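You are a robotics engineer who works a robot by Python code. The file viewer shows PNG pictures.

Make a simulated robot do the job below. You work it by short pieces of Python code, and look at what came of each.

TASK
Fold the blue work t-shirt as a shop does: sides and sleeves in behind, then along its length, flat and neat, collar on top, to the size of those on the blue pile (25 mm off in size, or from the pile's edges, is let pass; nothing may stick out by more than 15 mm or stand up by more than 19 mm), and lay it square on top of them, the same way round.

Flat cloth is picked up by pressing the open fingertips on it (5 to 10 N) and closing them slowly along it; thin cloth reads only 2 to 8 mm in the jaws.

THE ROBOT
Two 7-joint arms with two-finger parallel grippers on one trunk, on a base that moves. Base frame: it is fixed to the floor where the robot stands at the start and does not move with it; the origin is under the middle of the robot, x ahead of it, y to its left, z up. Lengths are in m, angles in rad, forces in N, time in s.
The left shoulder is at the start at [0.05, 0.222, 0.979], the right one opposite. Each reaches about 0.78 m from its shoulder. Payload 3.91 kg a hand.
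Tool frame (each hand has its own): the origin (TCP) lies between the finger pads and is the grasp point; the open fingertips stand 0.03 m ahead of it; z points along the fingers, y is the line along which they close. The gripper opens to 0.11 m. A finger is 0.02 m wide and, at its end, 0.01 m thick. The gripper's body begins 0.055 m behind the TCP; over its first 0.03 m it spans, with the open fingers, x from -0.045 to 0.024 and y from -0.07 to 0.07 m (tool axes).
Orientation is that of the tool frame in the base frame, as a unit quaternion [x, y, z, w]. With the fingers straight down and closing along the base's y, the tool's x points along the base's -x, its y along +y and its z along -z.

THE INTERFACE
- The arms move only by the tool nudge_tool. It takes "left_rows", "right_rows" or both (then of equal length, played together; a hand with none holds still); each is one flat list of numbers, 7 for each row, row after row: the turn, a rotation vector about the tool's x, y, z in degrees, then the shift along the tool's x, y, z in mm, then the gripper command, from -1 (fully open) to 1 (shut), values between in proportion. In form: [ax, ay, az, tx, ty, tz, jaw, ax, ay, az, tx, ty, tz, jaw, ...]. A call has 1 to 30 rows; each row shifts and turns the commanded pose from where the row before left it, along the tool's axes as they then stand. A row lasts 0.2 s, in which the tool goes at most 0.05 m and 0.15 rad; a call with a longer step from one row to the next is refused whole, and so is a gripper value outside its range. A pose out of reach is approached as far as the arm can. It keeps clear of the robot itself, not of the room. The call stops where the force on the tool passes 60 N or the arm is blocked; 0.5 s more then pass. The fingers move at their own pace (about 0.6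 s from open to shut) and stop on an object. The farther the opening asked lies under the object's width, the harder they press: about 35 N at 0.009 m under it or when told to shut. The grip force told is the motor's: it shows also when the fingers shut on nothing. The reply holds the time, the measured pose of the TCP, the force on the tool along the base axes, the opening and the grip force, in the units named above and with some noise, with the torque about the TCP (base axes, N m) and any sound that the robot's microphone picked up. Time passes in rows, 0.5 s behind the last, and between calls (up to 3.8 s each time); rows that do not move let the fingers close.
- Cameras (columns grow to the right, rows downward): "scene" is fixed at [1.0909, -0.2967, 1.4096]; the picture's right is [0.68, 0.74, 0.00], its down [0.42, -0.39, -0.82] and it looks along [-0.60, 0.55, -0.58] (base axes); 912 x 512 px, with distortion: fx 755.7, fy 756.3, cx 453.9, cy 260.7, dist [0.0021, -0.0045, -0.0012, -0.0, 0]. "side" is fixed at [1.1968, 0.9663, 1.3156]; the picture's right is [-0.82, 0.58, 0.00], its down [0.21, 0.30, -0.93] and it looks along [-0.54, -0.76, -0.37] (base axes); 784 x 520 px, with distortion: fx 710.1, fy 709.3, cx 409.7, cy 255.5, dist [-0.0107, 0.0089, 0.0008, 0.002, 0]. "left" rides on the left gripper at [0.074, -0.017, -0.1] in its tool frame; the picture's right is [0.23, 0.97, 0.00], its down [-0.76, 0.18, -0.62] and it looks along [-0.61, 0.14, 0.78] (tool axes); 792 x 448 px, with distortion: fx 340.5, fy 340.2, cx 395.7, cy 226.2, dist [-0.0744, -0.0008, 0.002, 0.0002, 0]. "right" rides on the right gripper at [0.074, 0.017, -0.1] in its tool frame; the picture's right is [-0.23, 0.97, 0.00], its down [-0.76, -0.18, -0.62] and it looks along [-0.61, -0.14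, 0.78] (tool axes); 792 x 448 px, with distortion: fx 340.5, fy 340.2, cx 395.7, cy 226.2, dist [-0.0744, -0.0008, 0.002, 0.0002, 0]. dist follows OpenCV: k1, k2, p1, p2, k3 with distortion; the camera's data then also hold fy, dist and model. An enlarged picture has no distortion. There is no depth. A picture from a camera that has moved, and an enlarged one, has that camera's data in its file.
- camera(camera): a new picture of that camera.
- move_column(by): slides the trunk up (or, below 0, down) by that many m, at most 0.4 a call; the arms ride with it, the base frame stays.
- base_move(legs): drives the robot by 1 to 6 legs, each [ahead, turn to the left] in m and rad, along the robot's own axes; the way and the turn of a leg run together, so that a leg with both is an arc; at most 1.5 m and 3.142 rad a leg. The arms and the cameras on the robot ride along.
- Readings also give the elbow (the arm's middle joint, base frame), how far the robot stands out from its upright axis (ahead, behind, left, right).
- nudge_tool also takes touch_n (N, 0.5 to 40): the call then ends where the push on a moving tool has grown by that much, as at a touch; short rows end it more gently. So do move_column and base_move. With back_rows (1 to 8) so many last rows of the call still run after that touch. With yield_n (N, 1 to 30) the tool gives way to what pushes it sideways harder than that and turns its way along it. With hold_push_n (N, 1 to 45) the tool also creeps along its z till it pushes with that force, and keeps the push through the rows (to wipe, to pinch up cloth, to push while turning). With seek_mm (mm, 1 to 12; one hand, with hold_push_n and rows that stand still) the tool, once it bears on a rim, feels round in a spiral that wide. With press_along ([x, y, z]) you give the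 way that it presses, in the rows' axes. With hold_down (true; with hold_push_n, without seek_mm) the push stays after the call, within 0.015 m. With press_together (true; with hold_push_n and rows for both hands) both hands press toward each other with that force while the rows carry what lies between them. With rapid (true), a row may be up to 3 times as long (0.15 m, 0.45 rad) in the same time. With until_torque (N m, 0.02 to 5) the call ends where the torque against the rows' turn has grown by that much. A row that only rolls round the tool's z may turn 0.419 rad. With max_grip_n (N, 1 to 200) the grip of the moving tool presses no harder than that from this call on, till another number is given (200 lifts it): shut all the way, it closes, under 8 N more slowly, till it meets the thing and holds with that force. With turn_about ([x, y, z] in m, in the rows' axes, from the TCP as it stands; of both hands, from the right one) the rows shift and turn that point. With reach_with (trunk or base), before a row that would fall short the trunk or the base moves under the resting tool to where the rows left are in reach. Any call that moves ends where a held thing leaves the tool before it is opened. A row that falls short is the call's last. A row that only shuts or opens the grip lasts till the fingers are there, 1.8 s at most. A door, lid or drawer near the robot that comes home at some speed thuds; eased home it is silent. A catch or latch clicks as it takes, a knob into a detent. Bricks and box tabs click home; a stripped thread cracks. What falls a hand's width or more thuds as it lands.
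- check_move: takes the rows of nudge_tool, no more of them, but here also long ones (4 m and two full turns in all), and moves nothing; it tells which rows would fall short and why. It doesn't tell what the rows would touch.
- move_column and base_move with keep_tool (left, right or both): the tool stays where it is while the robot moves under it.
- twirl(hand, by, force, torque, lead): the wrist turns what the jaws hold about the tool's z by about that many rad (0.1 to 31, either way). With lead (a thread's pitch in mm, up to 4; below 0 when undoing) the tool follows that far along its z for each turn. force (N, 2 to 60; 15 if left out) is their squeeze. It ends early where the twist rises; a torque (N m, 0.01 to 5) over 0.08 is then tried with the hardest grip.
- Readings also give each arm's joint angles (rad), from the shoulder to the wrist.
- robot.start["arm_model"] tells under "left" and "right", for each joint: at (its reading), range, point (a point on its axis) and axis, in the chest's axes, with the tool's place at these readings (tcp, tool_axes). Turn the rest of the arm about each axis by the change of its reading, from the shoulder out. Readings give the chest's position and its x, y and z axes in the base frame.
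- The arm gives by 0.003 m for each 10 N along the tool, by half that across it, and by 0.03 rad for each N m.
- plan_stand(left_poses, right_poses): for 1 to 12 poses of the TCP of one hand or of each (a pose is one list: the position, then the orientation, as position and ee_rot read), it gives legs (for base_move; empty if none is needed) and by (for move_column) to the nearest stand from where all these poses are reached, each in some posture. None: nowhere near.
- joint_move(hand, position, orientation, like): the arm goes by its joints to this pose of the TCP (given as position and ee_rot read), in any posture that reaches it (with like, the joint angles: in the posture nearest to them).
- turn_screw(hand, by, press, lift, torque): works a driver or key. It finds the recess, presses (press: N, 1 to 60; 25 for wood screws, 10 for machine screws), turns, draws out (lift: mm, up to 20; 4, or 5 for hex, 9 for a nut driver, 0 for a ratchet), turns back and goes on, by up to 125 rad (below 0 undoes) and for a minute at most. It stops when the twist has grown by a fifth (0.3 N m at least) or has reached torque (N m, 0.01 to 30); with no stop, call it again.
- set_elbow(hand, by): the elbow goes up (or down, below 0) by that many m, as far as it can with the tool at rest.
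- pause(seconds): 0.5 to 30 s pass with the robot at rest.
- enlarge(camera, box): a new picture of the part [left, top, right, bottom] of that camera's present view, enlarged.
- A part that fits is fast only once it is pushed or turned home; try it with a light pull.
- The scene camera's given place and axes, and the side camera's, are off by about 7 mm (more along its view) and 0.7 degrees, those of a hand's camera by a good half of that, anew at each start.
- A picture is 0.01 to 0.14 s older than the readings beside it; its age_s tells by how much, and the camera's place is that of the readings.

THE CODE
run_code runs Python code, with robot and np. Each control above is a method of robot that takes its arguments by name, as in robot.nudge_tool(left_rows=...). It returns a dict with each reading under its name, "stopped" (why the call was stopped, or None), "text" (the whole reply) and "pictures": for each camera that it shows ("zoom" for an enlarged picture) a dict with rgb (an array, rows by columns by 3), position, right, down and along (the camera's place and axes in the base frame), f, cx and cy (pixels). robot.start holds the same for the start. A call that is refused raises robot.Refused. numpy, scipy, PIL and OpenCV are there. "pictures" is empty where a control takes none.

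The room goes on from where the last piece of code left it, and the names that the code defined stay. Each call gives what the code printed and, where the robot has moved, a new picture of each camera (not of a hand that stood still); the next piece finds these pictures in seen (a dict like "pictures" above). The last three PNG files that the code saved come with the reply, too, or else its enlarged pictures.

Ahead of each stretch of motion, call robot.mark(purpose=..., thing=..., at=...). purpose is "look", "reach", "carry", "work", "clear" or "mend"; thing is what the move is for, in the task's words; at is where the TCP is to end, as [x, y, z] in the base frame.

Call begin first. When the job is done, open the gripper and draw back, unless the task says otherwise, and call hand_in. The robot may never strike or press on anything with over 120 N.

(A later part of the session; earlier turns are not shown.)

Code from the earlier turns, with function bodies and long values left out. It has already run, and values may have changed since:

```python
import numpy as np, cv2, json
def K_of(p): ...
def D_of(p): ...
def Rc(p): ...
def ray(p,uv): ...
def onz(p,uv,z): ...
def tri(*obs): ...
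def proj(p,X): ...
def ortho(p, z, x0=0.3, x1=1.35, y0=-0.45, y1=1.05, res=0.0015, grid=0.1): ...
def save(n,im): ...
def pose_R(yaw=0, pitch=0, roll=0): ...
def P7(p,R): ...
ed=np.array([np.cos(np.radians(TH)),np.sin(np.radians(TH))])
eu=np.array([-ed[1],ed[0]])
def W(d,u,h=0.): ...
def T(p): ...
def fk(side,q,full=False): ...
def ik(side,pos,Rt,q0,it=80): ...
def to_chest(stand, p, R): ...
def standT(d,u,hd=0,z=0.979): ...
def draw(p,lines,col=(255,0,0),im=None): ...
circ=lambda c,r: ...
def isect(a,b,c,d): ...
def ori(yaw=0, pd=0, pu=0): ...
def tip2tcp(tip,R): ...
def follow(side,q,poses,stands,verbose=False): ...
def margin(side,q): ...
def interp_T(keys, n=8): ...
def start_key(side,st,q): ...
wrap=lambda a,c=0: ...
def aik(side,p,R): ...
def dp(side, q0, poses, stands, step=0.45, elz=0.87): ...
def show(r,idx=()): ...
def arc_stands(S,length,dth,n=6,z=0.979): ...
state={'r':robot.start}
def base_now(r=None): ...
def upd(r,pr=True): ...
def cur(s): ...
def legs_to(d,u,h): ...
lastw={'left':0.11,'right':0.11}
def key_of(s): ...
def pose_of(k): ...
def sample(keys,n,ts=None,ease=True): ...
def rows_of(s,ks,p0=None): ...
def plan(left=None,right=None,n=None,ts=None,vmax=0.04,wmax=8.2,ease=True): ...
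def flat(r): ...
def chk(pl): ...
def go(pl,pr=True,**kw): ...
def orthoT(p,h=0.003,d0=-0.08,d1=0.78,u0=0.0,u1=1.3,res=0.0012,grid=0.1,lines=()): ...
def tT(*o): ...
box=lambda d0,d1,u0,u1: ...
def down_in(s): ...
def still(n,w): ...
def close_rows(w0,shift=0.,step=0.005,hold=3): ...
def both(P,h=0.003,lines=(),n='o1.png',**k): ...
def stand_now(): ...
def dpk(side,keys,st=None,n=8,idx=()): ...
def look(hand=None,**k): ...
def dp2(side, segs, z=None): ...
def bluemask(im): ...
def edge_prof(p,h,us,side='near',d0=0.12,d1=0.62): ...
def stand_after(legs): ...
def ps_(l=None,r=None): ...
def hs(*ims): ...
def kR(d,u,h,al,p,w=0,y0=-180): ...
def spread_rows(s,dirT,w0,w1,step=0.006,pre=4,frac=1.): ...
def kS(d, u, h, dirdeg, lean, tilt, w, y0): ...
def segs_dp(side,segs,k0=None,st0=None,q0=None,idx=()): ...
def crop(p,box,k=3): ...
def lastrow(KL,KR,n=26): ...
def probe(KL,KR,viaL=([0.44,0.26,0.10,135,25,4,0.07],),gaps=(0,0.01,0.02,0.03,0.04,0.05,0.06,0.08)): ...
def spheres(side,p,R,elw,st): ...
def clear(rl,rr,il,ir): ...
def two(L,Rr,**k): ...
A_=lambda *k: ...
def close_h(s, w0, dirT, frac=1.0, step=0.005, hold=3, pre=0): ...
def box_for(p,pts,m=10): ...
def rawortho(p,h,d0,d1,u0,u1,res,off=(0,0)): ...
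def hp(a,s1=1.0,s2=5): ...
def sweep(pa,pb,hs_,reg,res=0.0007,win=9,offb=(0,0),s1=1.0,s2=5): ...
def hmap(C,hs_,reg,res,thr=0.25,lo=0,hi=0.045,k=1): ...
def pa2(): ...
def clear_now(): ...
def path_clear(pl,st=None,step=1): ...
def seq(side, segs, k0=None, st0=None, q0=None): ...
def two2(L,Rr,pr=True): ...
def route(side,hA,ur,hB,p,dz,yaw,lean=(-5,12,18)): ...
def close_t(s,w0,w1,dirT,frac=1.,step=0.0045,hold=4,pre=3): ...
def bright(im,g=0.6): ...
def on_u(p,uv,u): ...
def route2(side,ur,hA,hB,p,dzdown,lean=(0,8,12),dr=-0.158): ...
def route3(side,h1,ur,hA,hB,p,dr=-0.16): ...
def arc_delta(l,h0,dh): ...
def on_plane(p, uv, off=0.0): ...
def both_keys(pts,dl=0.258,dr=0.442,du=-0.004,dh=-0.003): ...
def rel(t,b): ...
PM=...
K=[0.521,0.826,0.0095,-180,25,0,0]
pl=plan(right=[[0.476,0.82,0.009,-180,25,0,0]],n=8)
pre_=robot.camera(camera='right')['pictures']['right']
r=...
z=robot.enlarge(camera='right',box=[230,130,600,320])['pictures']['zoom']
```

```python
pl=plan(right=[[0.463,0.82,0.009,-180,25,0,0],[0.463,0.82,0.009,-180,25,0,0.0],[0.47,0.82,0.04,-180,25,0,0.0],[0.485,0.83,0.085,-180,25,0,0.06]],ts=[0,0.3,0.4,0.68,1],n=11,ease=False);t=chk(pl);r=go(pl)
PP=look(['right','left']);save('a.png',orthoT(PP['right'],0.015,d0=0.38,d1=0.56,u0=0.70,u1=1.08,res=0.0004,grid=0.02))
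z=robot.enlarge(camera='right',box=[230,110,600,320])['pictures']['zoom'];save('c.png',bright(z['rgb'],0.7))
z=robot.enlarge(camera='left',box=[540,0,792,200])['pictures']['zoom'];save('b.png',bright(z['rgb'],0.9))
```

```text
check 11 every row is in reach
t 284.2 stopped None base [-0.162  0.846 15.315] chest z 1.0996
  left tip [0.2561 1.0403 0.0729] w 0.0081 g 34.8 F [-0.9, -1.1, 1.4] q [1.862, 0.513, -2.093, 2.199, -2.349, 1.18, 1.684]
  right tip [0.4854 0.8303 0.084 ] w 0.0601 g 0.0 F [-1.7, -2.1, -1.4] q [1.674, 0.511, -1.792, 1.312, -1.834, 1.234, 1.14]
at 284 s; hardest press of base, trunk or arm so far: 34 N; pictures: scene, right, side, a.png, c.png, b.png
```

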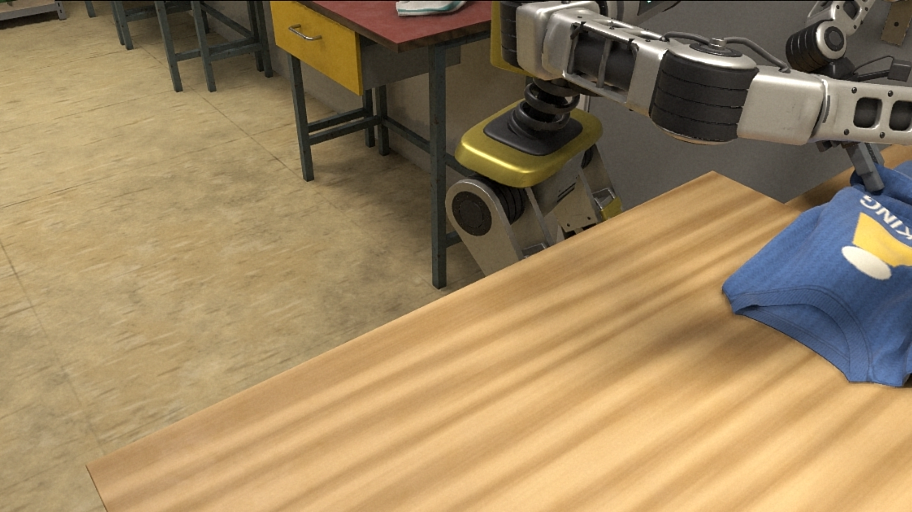

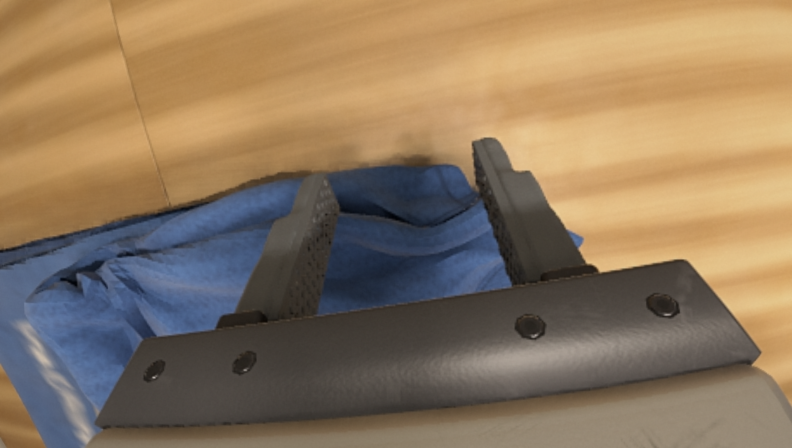

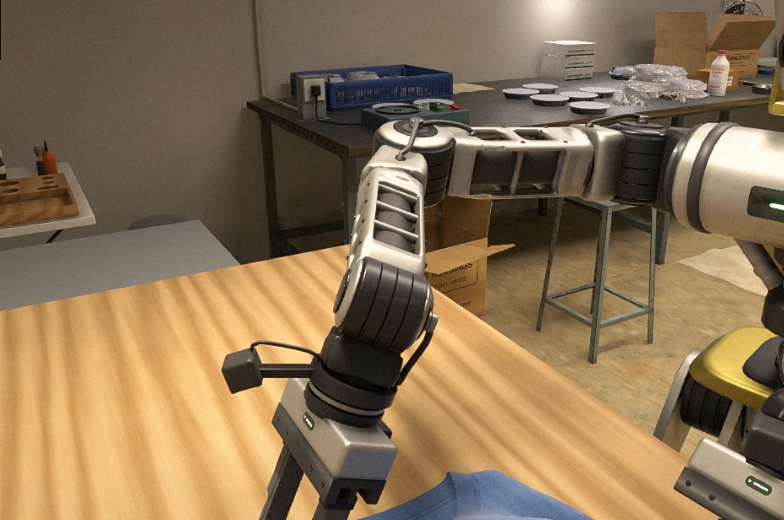

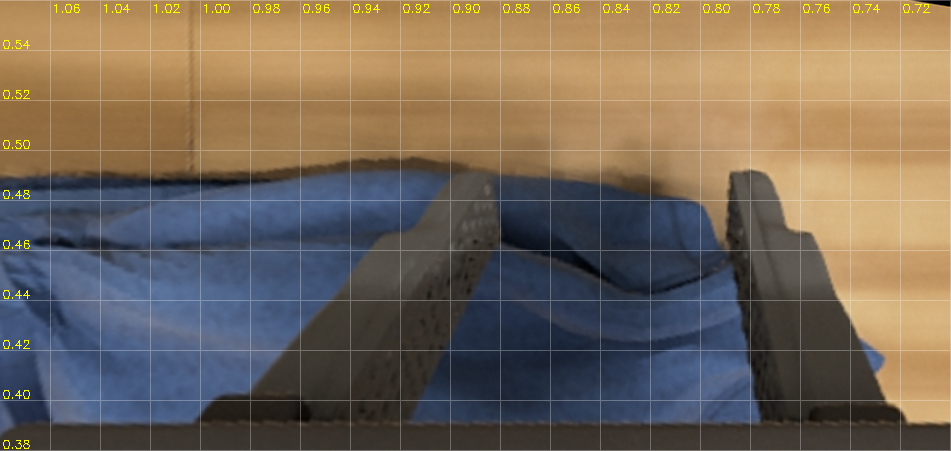

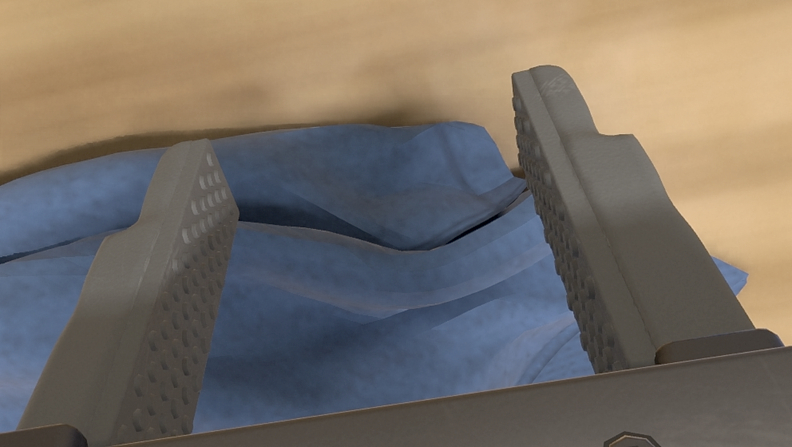

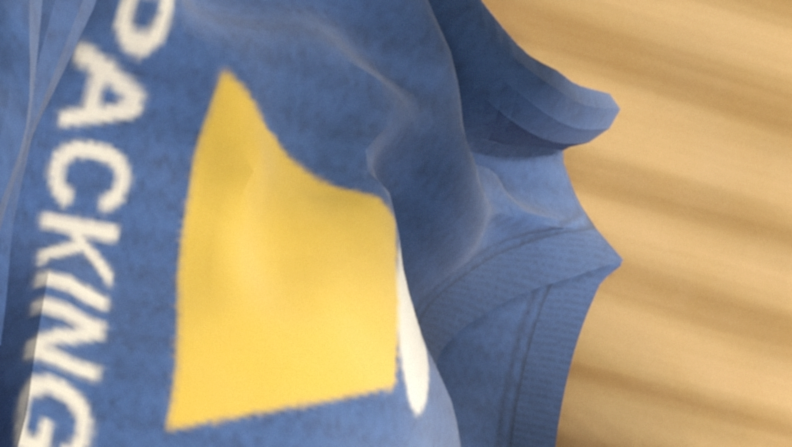

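```python
K1=[0.439,0.818,0.055,-90,-10,0,0.056]
pl=plan(right=[[0.46,0.825,0.085,-135,6,0,0.056],K1]);t=chk(pl);c=path_clear(pl);print(c)
if 'every row' in t and c[-1][0]>0.02:
    robot.mark(purpose='mend',thing='raised edge of the blue t-shirt',at=[float(v) for v in pose_of([0.459,0.818,0.008,-90,-10,0])[0]])
    r=go(pl);print(clear_now())
    PQ=look(['right']);z=robot.enlarge(camera='right',box=[230,110,600,320])['pictures']['zoom'];save('c.png',bright(z['rgb'],0.7))
    z=robot.enlarge(camera='left',box=[540,0,792,200])['pictures']['zoom'];save('b.png',bright(z['rgb'],0.9))
    z=robot.enlarge(camera='scene',box=[790,280,912,400])['pictures']['zoom'];save('a.png',bright(z['rgb'],0.75))
```

```text
check 16 every row is in reach
('margins', 0.3, 0.49, 'D', np.float64(0.298), np.float64(0.56), [0.193, 0.196, 0.2, 0.203, 0.203, 0.204, 0.205, 0.207, 0.209, 0.212, 0.215, 0.218, 0.222, 0.225, 0.228, 0.231], (0.193, 'cam-wrist'))
t 287.9 stopped None base [-0.162  0.846 15.315] chest z 1.0996
  left tip [0.256  1.0404 0.0729] w 0.0081 g 34.0 F [-1.2, -0.9, 1.1] q [1.862, 0.513, -2.093, 2.199, -2.349, 1.18, 1.684]
  right tip [0.4386 0.8183 0.0545] w 0.0573 g 0.1 F [-0.5, -0.8, -0.1] q [1.553, 0.314, -1.662, 0.723, -1.398, 1.628, -0.897]
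[(0.23, 'body-body'), (0.235, 'cam-cam'), (0.243, 'cam-body'), (0.247, 'fing-cam'), (0.25, 'fing-body')]
at 288 s; hardest press of base, trunk or arm so far: 34 N; pictures: scene, right, side, c.png, b.png, a.png
```

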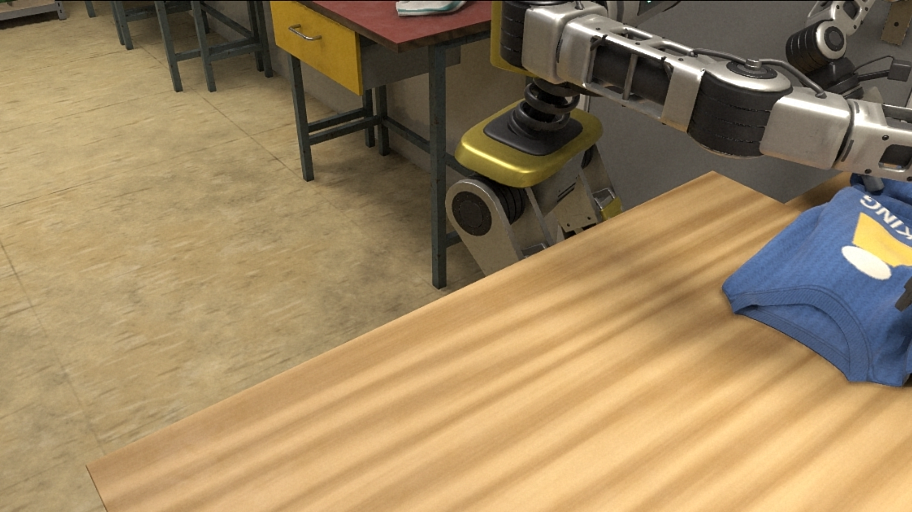

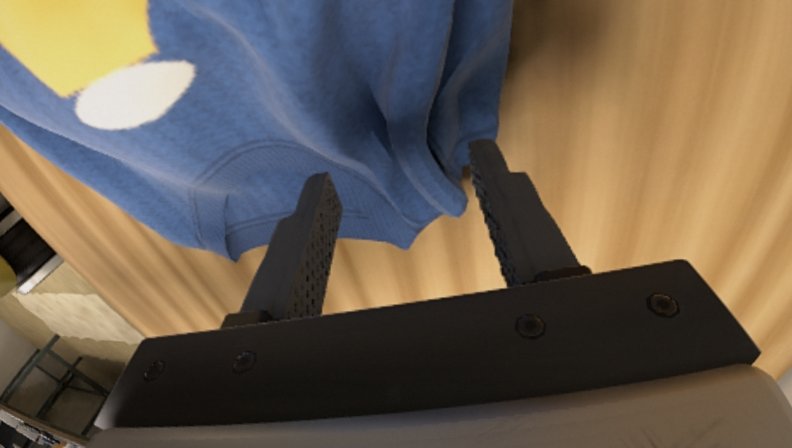

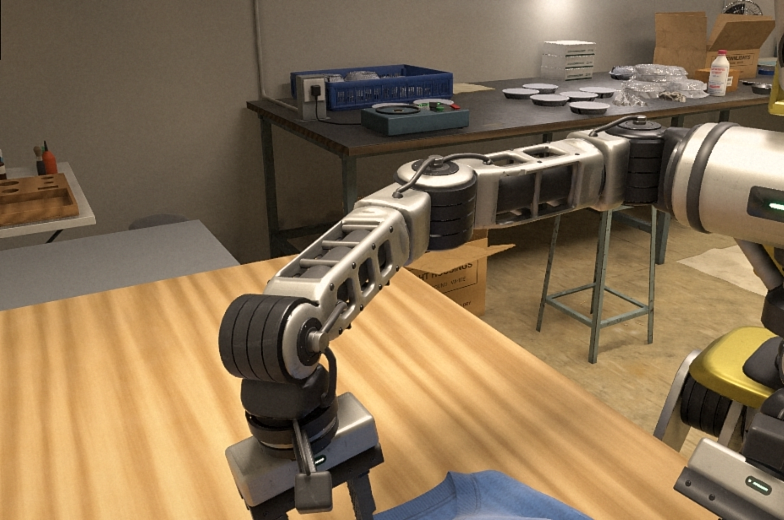

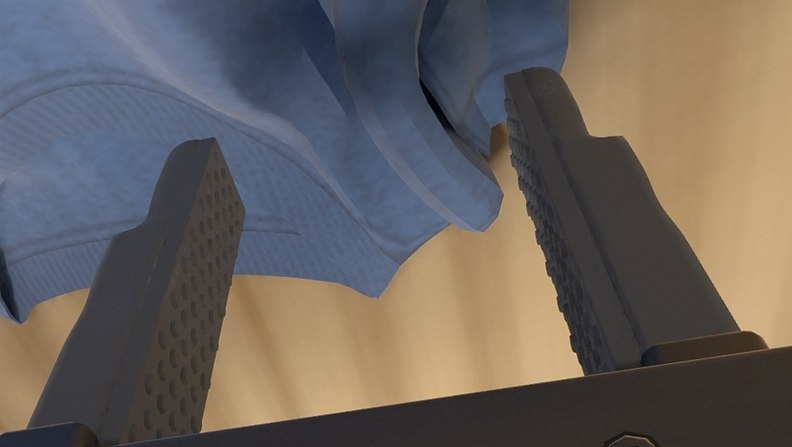

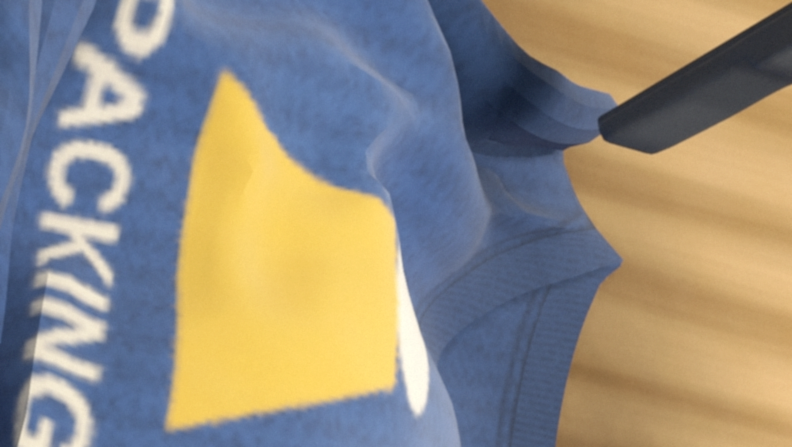

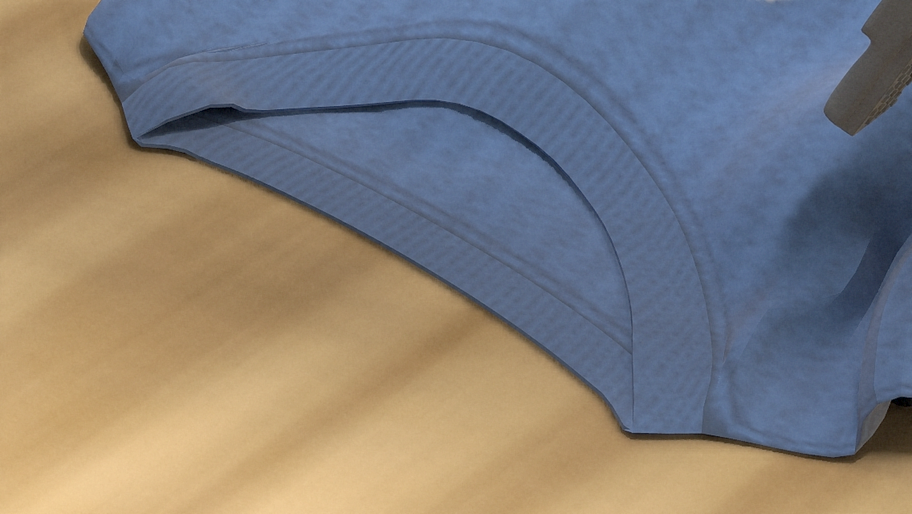

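```python
pl=plan(right=[[0.44,0.818,0.0125,-90,-10,0,0.056]],n=5);r=go(pl)
def close_pin(s,w0,w1,dirT,step=0.005,pre=3):
    # the finger on the dirT side stays where it is
    R=cur(s)[1];sg=np.sign(np.r_[dirT[0]*ed+dirT[1]*eu,0]@R[:,1]);rows=[[0,0,0,0,0,0,1-w0/0.055]]*pre;prev=w0
    for w in np.linspace(w0,w1,int(round((w0-w1)/step))+1)[1:]:
        rows.append([0,0,0,0,sg*1000*(prev-w)/2,0,1-w/0.055]);prev=w
    return flat(rows)
r=upd(robot.nudge_tool(right_rows=close_pin('right',0.056,0.02,(1,0)),hold_push_n=6,press_along=down_in('right')));lastw['right']=0.02
z=robot.enlarge(camera='right',box=[250,60,560,280])['pictures']['zoom'];save('c.png',bright(z['rgb'],0.7))
z=robot.enlarge(camera='scene',box=[790,280,912,400])['pictures']['zoom'];save('a.png',bright(z['rgb'],0.75))
```

```text
t 289.4 stopped None base [-0.162  0.846 15.315] chest z 1.0996
  left tip [0.256  1.0403 0.0729] w 0.0081 g 34.3 F [-1.2, -1.1, 1.1] q [1.862, 0.513, -2.093, 2.199, -2.349, 1.18, 1.684]
  right tip [0.4406 0.8181 0.0123] w 0.0561 g 0.1 F [-2.3, -1.7, 1.1] q [1.48, 0.269, -1.676, 0.634, -1.415, 1.569, -0.944]
t 291.7 stopped None base [-0.162  0.846 15.315] chest z 1.0996
  left tip [0.2556 1.0404 0.0732] w 0.0081 g 34.8 F [-1.0, -1.0, 1.0] q [1.862, 0.513, -2.093, 2.199, -2.349, 1.18, 1.684]
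  right tip [0.4566 0.8182 0.0053] w 0.0198 g 1.0 F [-4.1, -2.1, 4.6] q [1.452, 0.108, -1.672, 0.283, -1.415, 1.587, -1.133]
at 292 s; hardest press of base, trunk or arm so far: 34 N; pictures: scene, right, side, c.png, a.png
```

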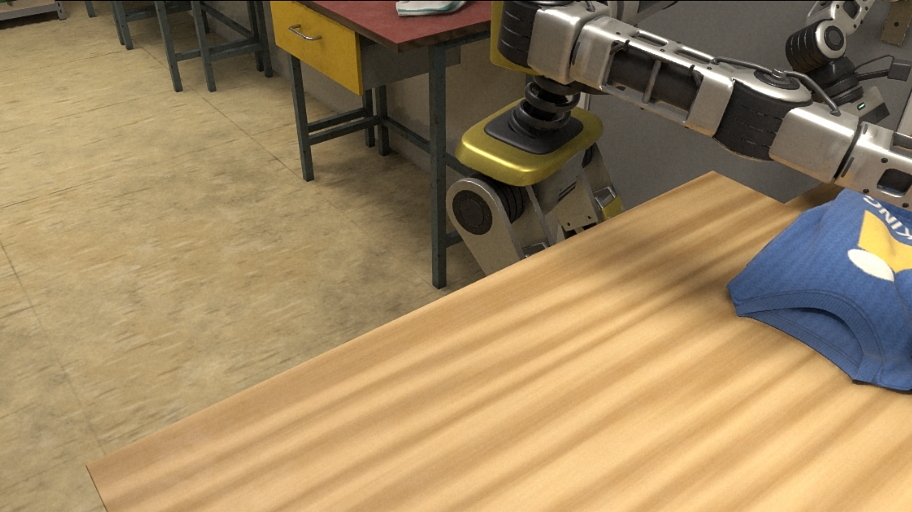

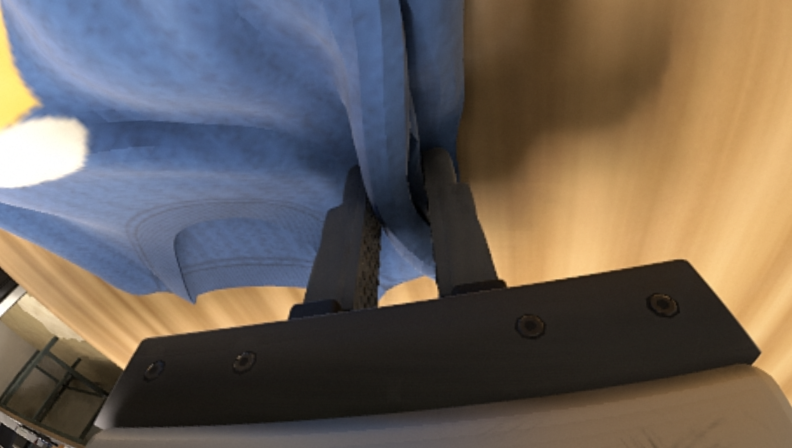

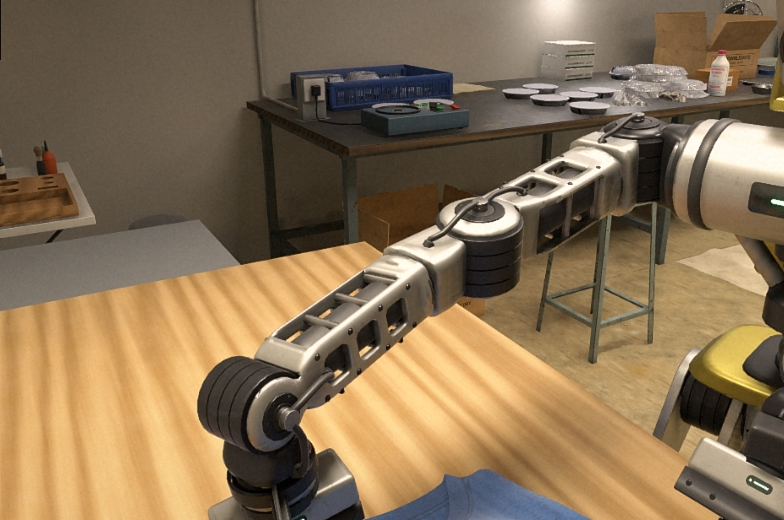

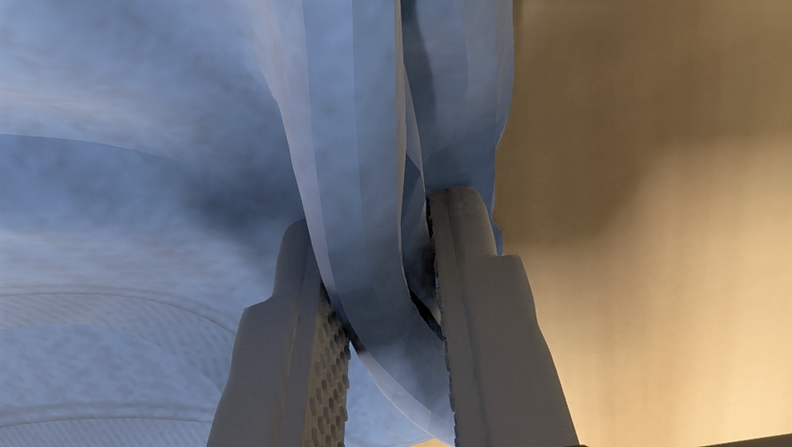

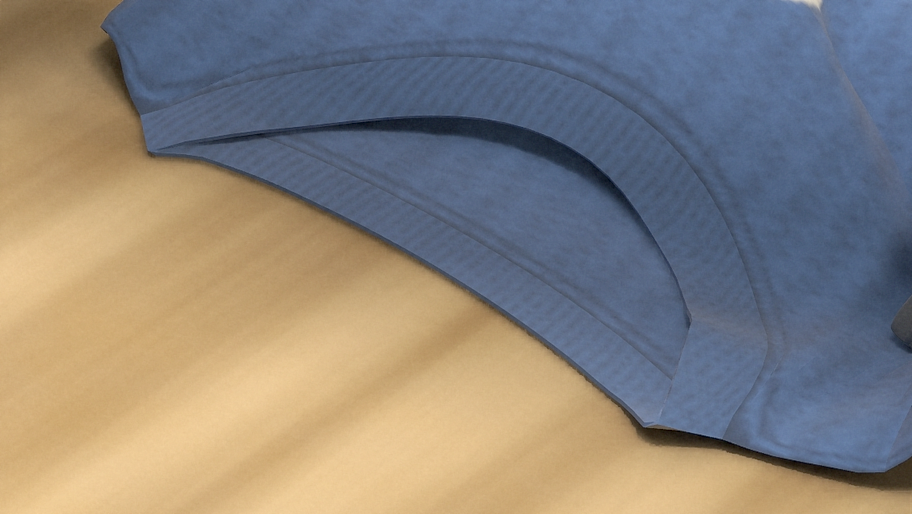

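```python
ks=[[0.4645,0.818,0.02,-90,0,0,0.035],[0.489,0.816,0.028,-90,8,0,0.06],[0.505,0.815,0.024,-90,11,0,0.06]]
pl=plan(right=ks,n=9);t=chk(pl)
if 'every row' in t:
    r=go(pl)
    r=upd(robot.nudge_tool(right_rows=still(5,0.06),hold_push_n=9,press_along=down_in('right')))
    z=robot.enlarge(camera='right',box=[200,40,560,280])['pictures']['zoom'];save('c.png',bright(z['rgb'],0.7))
```

```text
check 9 every row is in reach
t 294.1 stopped None base [-0.162  0.846 15.315] chest z 1.1033
  left tip [0.2559 1.0404 0.0729] w 0.0081 g 34.4 F [-0.1, 0.8, 0.5] q [1.854, 0.51, -2.098, 2.197, -2.361, 1.18, 1.689]
  right tip [0.506  0.8149 0.0213] w 0.0598 g 0.2 F [-1.6, 0.4, -0.6] q [1.52, 0.353, -1.742, 0.819, -1.611, 1.264, -0.808]
t 295.3 stopped None base [-0.162  0.846 15.315] chest z 1.1033
  left tip [0.2555 1.0404 0.0732] w 0.0081 g 34.3 F [0.0, 0.6, 0.5] q [1.852, 0.51, -2.098, 2.196, -2.363, 1.18, 1.689]
  right tip [0.5061 0.815  0.0147] w 0.0595 g 0.1 F [-1.4, -0.6, 7.3] q [1.504, 0.346, -1.74, 0.799, -1.611, 1.251, -0.819]
at 295 s; hardest press of base, trunk or arm so far: 34 N; pictures: scene, right, side, c.png
```

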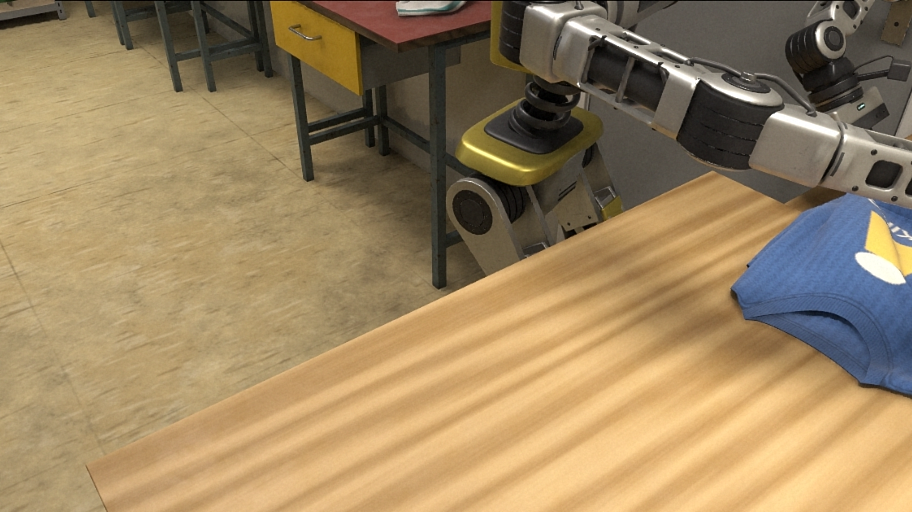

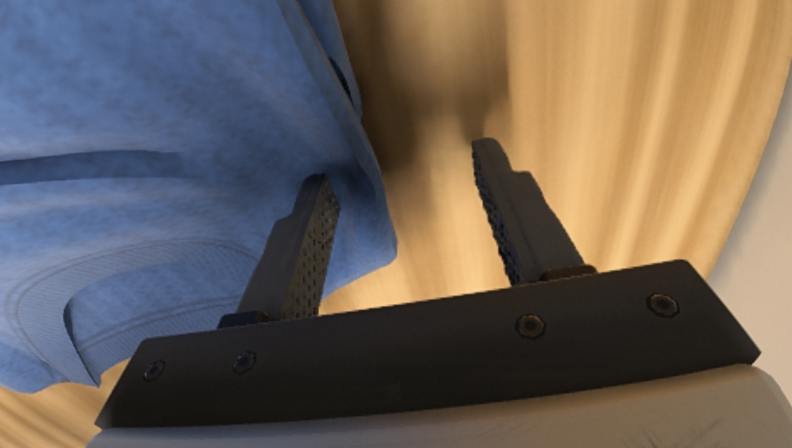

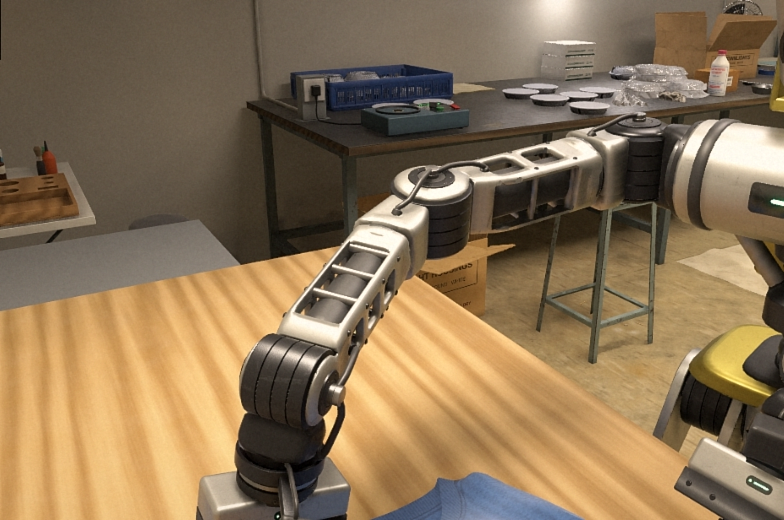

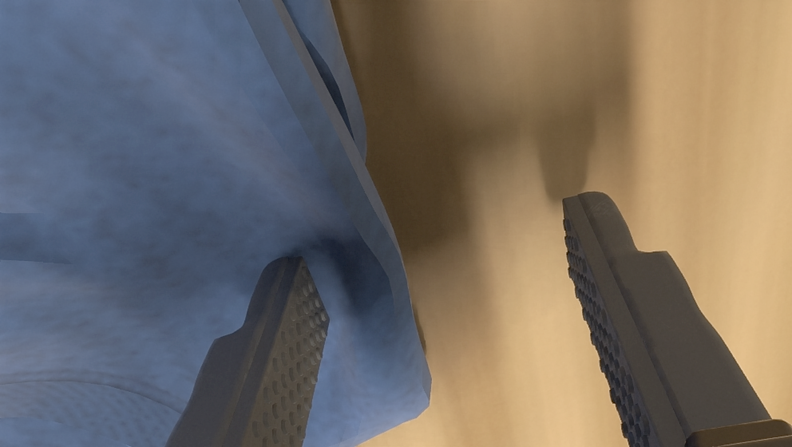

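```python
ks=[[0.503,0.816,0.06,-95,11,0,0.06],[0.47,0.86,0.13,-135,14,2,0.065],[0.43,0.93,0.16,-180,18,4,0.07]]
pl=plan(right=ks,ts=[0,0.2,0.6,1]);t=chk(pl);c=path_clear(pl);print(c)
if 'every row' in t and c[-1][0]>0.02:
    robot.mark(purpose='reach',thing='folded edge of the blue t-shirt',at=[float(v) for v in pose_of([0.44,1.05,0.07,-180,28,4])[0]])
    r=go(pl);print(clear_now())
    PR=look(['right','left'])
    kw=dict(d0=0.16,d1=0.56,u0=0.68,u1=1.14,res=0.0008,grid=0.05)
    save('a.png',np.hstack([orthoT(PR[c_],0.02,**kw) for c_ in('right','left','scene')]))
    z=robot.enlarge(camera='scene',box=[700,170,912,410])['pictures']['zoom'];save('b.png',bright(z['rgb'],0.75))
    save('c.png',bright(PR['left']['rgb'],0.9))
```

```text
check 20 every row is in reach
('margins', 0.3, 0.66, 'D', np.float64(0.298), np.float64(0.551), [0.245, 0.245, 0.245, 0.245, 0.245, 0.244, 0.239, 0.23, 0.216, 0.201, 0.188, 0.176, 0.165, 0.155, 0.146, 0.138, 0.131, 0.125, 0.12, 0.117], (0.117, 'cam-body'))
t 299.8 stopped None base [-0.162  0.846 15.315] chest z 1.1033
  left tip [0.256  1.0404 0.0729] w 0.0081 g 35.0 F [-0.7, 0.5, 0.5] q [1.854, 0.51, -2.098, 2.197, -2.361, 1.18, 1.689]
  right tip [0.4295 0.9299 0.1539] w 0.0685 g 0.1 F [-0.7, -1.0, -0.2] q [1.745, 0.3, -1.653, 1.23, -1.679, 1.422, 1.215]
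[(0.113, 'cam-body'), (0.134, 'cam-flange'), (0.142, 'cam-wrist'), (0.155, 'cam-fore'), (0.163, 'body-body')]
at 300 s; hardest press of base, trunk or arm so far: 34 N; pictures: scene, right, side, a.png, b.png, c.png
```

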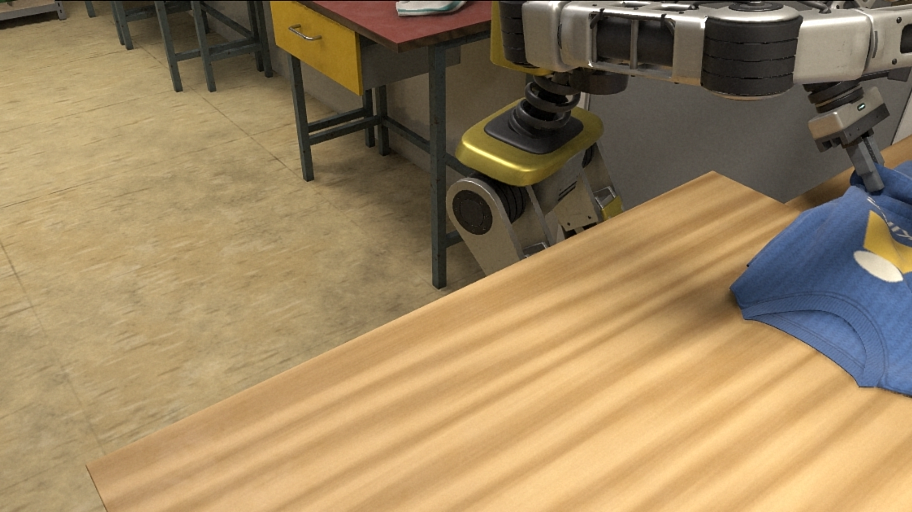

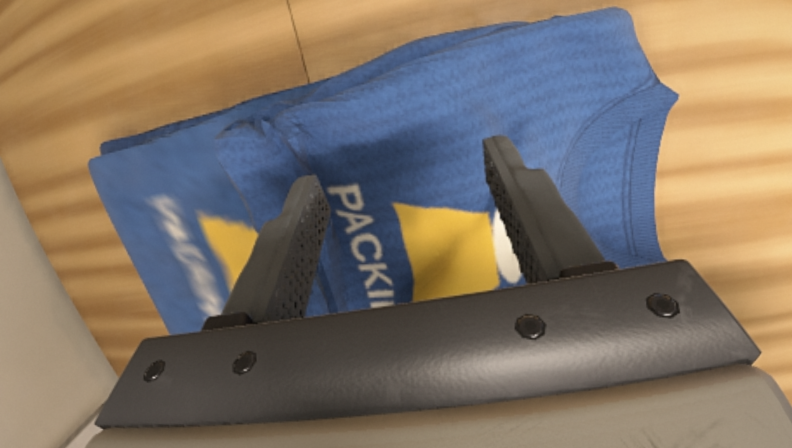

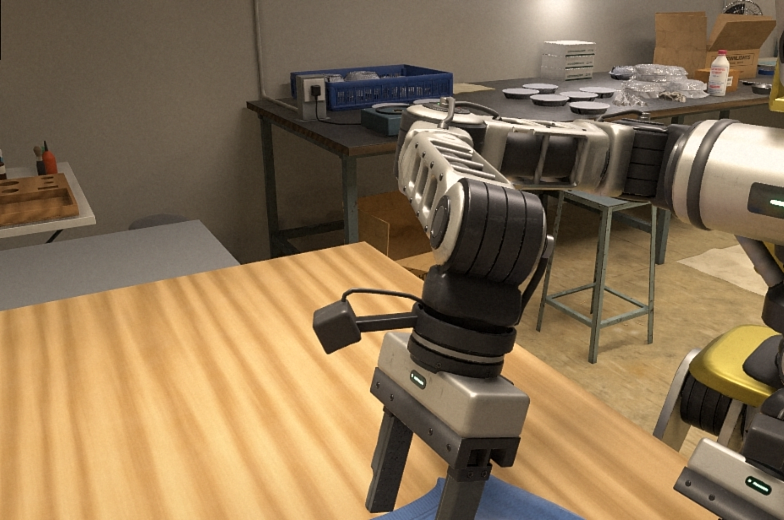

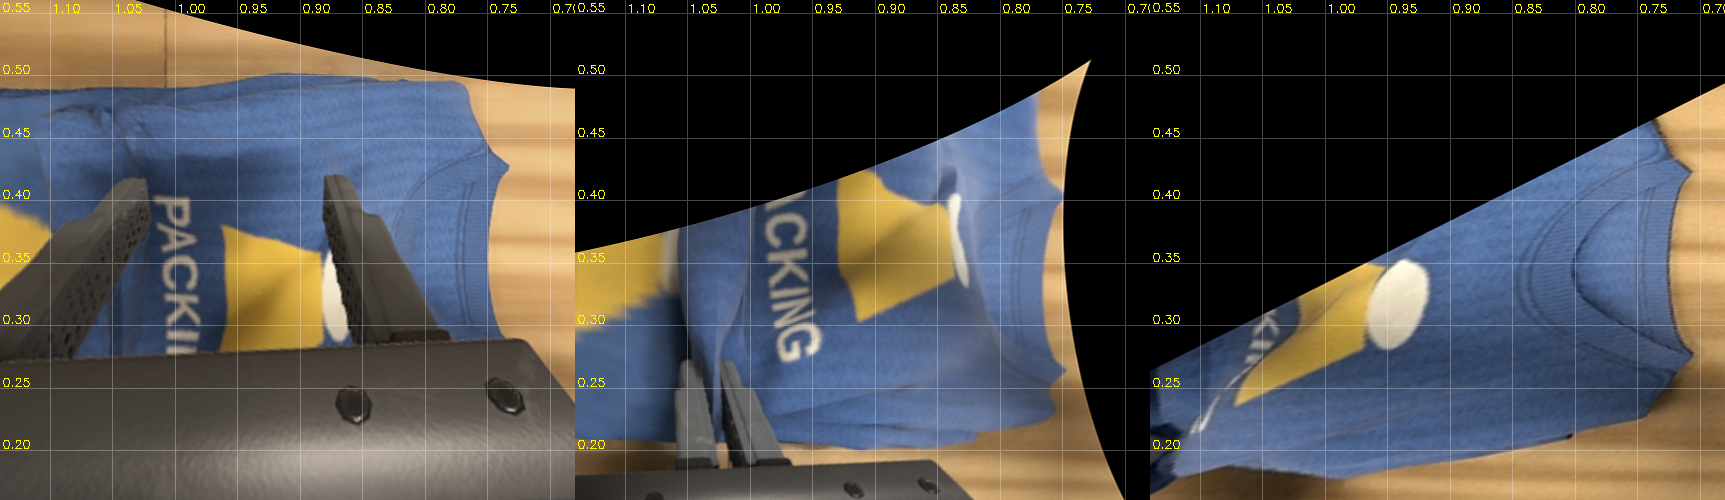

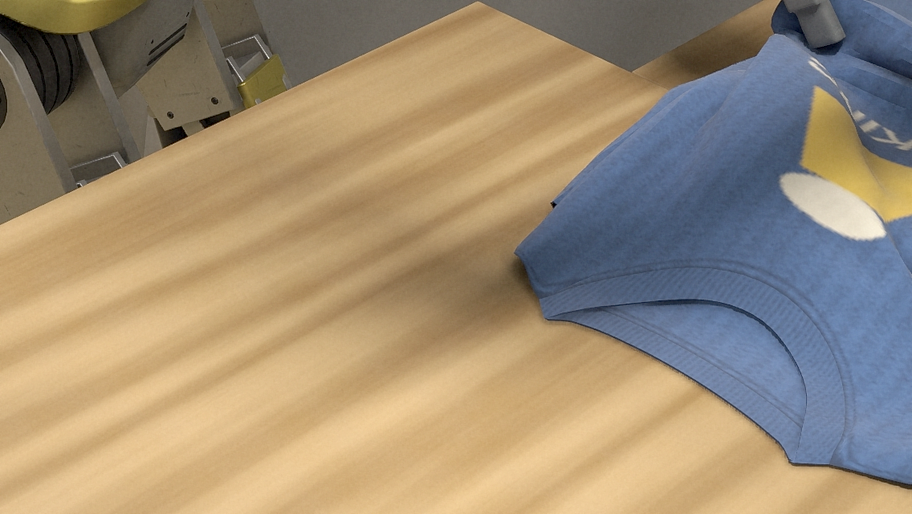

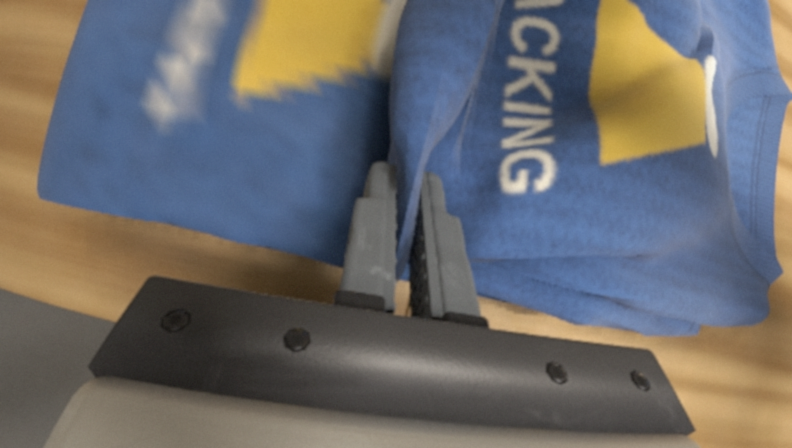

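```python
hb=base_now()[2]
st=list(stand_now())
for s in('left','right'):
    ps=[];ss=[];k=key_of(s)
    for z in np.linspace(st[3],0.983,5): ps.append(cur(s));ss.append((st[0],st[1],st[2],z))
    for a in np.linspace(0,52-hb,10): ps.append(cur(s));ss.append((st[0],st[1],st[2]+np.radians(a),0.983))
    rr=dp(s,state['r'][s+'_joint angles'],ps,ss);rr['ps']=ps;rr['ss']=ss;print(s,show({k_:v for k_,v in rr.items() if k_ not in('ps','ss')},(4,-1)));globals()['rr_'+s]=rr
print([clear(rr_left,rr_right,i,i) for i in(0,4,9,14)])
if rr_left['ok'] and rr_right['ok']:
    r=upd(robot.move_column(by=float(0.983-st[3]),keep_tool='both'))
    if r['stopped'] is None:
        r=upd(robot.base_move(legs=[[0,float(np.radians(52-base_now()[2]))]],keep_tool='both'))
    print(clear_now(),r['stands out'],[l for l in r['text'].split('\n') if 'leant' in l],T(r['left_elbow']).round(3),T(r['right_elbow']).round(3))
```

```text
left {'ok': True, 'margin': 0.28, 'Dmax': np.float64(0.425), 'Dmin': np.float64(0.292)}
      q[ 2.33  0.51 -2.13  2.21 -1.88  1.04  1.53] el[0.25 0.35 0.18]
      q[ 2.05 -0.11 -1.79  1.66 -1.78  0.92  1.07] el[0.31 0.17 0.13]
right {'ok': True, 'margin': 0.27, 'Dmax': np.float64(0.528), 'Dmin': np.float64(0.401)}
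      q[ 2.14  0.18 -1.97  1.04 -1.2   1.41  1.05] el[ 0.3  -0.26  0.15]
      q[ 2.51  1.2  -2.1   1.78 -1.51  1.74  1.38] el[ 0.13 -0.49  0.09]
[(0.113, 'cam-body'), (0.113, 'cam-body'), (0.113, 'cam-body'), (0.113, 'cam-body')]
t 302.1 stopped None base [-0.162  0.846 15.315] chest z 0.9829
  left tip [0.2559 1.0403 0.0734] w 0.0081 g 34.7 F [-1.0, -0.4, 1.6] q [2.128, 0.579, -1.92, 2.199, -1.939, 1.218, 1.457]
  right tip [0.4292 0.9298 0.1548] w 0.0685 g 0.1 F [-1.5, -1.1, -1.6] q [1.946, 0.222, -1.592, 1.03, -1.541, 1.604, 1.075]
t 308.4 stopped stopped in leg 1: the robot was blocked (the scanner: something stands in the base's way); the commanded pose is now the measured one base [-0.166  0.846 34.853] chest z 0.9839
  left tip [0.2574 1.0379 0.0728] w 0.0081 g 34.7 F [-1.2, 2.4, 1.1] q [2.023, 0.197, -1.808, 1.897, -1.902, 1.077, 1.257]
  right tip [0.4296 0.926  0.154 ] w 0.0685 g 0.1 F [1.0, -1.3, -1.9] q [2.007, 0.789, -1.618, 1.497, -1.578, 1.712, 1.292]
[(0.114, 'cam-body'), (0.134, 'cam-flange'), (0.143, 'cam-wrist'), (0.156, 'cam-fore'), (0.163, 'body-body')] [0.56, 0.29, 0.32, 0.48] [] [-0.053  1.245  0.308] [0.282 0.649 0.277]
at 308 s; hardest press of base, trunk or arm so far: 34 N; pictures: scene, right, side
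```

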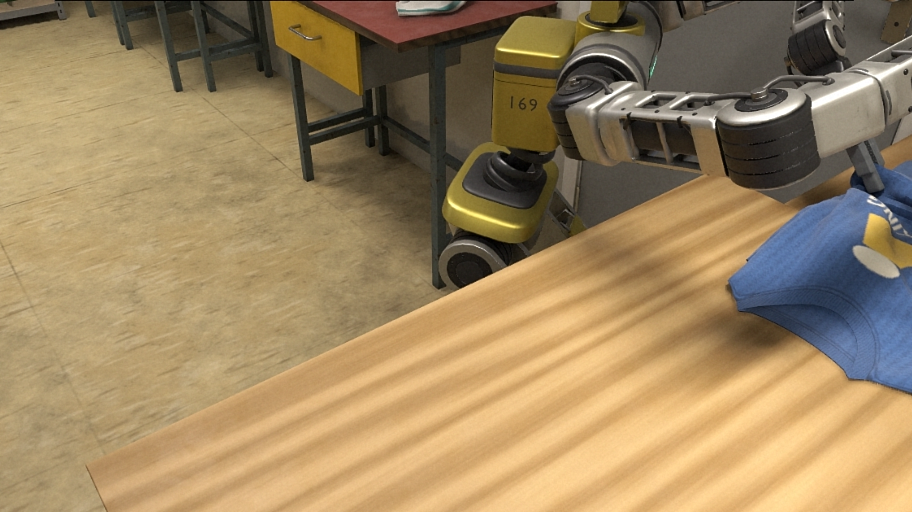

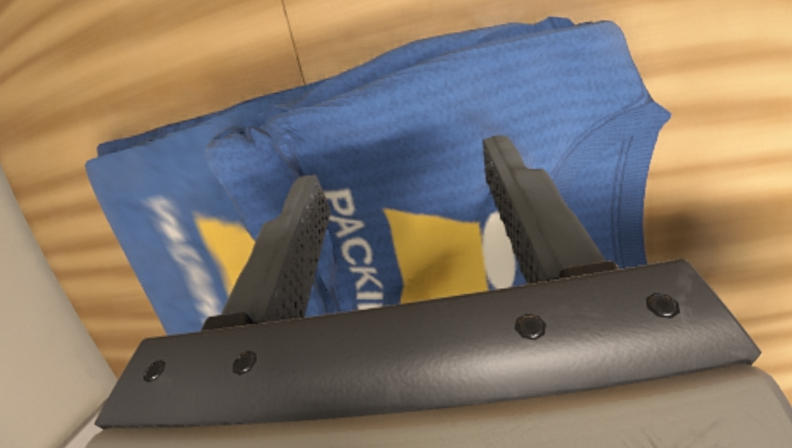

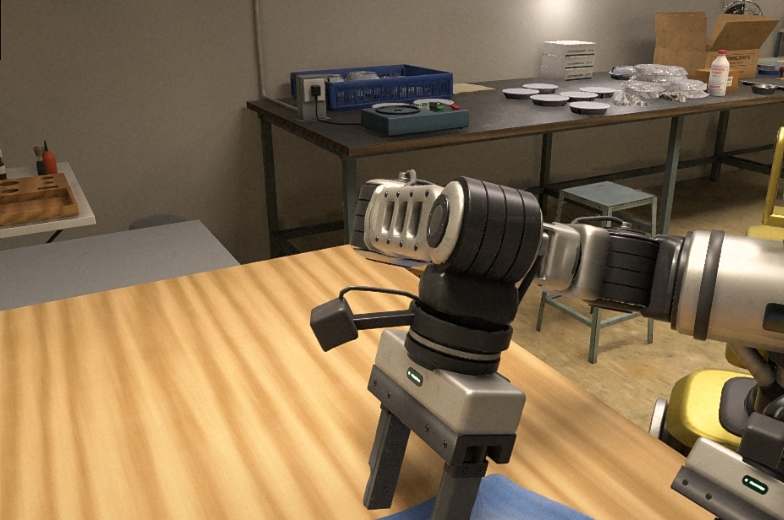

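```python
K1=[0.438,1.062,0.098,-180,29,-4,0.07]
pl=plan(right=[[0.435,1.02,0.135,-180,25,0,0.07],K1]);t=chk(pl);c=path_clear(pl);print(c)
if 'every row' in t and c[-1][0]>0.012:
    robot.mark(purpose='reach',thing='folded edge of the blue t-shirt',at=[float(v) for v in pose_of([0.438,1.062,0.05,-180,29,-4])[0]])
    r=go(pl);print(clear_now())
    PS=look(['right','left'])
    kw=dict(d0=0.18,d1=0.52,u0=0.92,u1=1.18,res=0.0005,grid=0.02)
    save('a.png',np.hstack([orthoT(PS[c_],0.052,**kw) for c_ in('right','left')]))
    z=robot.enlarge(camera='right',box=[230,60,600,300])['pictures']['zoom'];save('b.png',bright(z['rgb'],0.75))
```

```text
check 6 every row is in reach
('margins', 0.62, 0.51, 'D', np.float64(0.374), np.float64(0.517), [0.1, 0.089, 0.071, 0.055, 0.045, 0.039], (0.039, 'cam-fore'))
t 310.0 stopped None base [-0.166  0.846 34.853] chest z 0.9839
  left tip [0.2574 1.0378 0.0728] w 0.0081 g 34.8 F [-2.2, 1.6, 1.4] q [2.023, 0.197, -1.808, 1.897, -1.902, 1.075, 1.257]
  right tip [0.4384 1.0617 0.0972] w 0.0685 g 0.1 F [1.4, -1.8, -0.9] q [1.874, 0.304, -1.737, 1.134, -1.792, 1.616, 1.4]
[(0.037, 'cam-fore'), (0.039, 'cam-wrist'), (0.054, 'cam-flange'), (0.087, 'cam-body'), (0.096, 'flange-fore')]
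at 310 s; hardest press of base, trunk or arm so far: 34 N; pictures: scene, right, side, a.png, b.png
```

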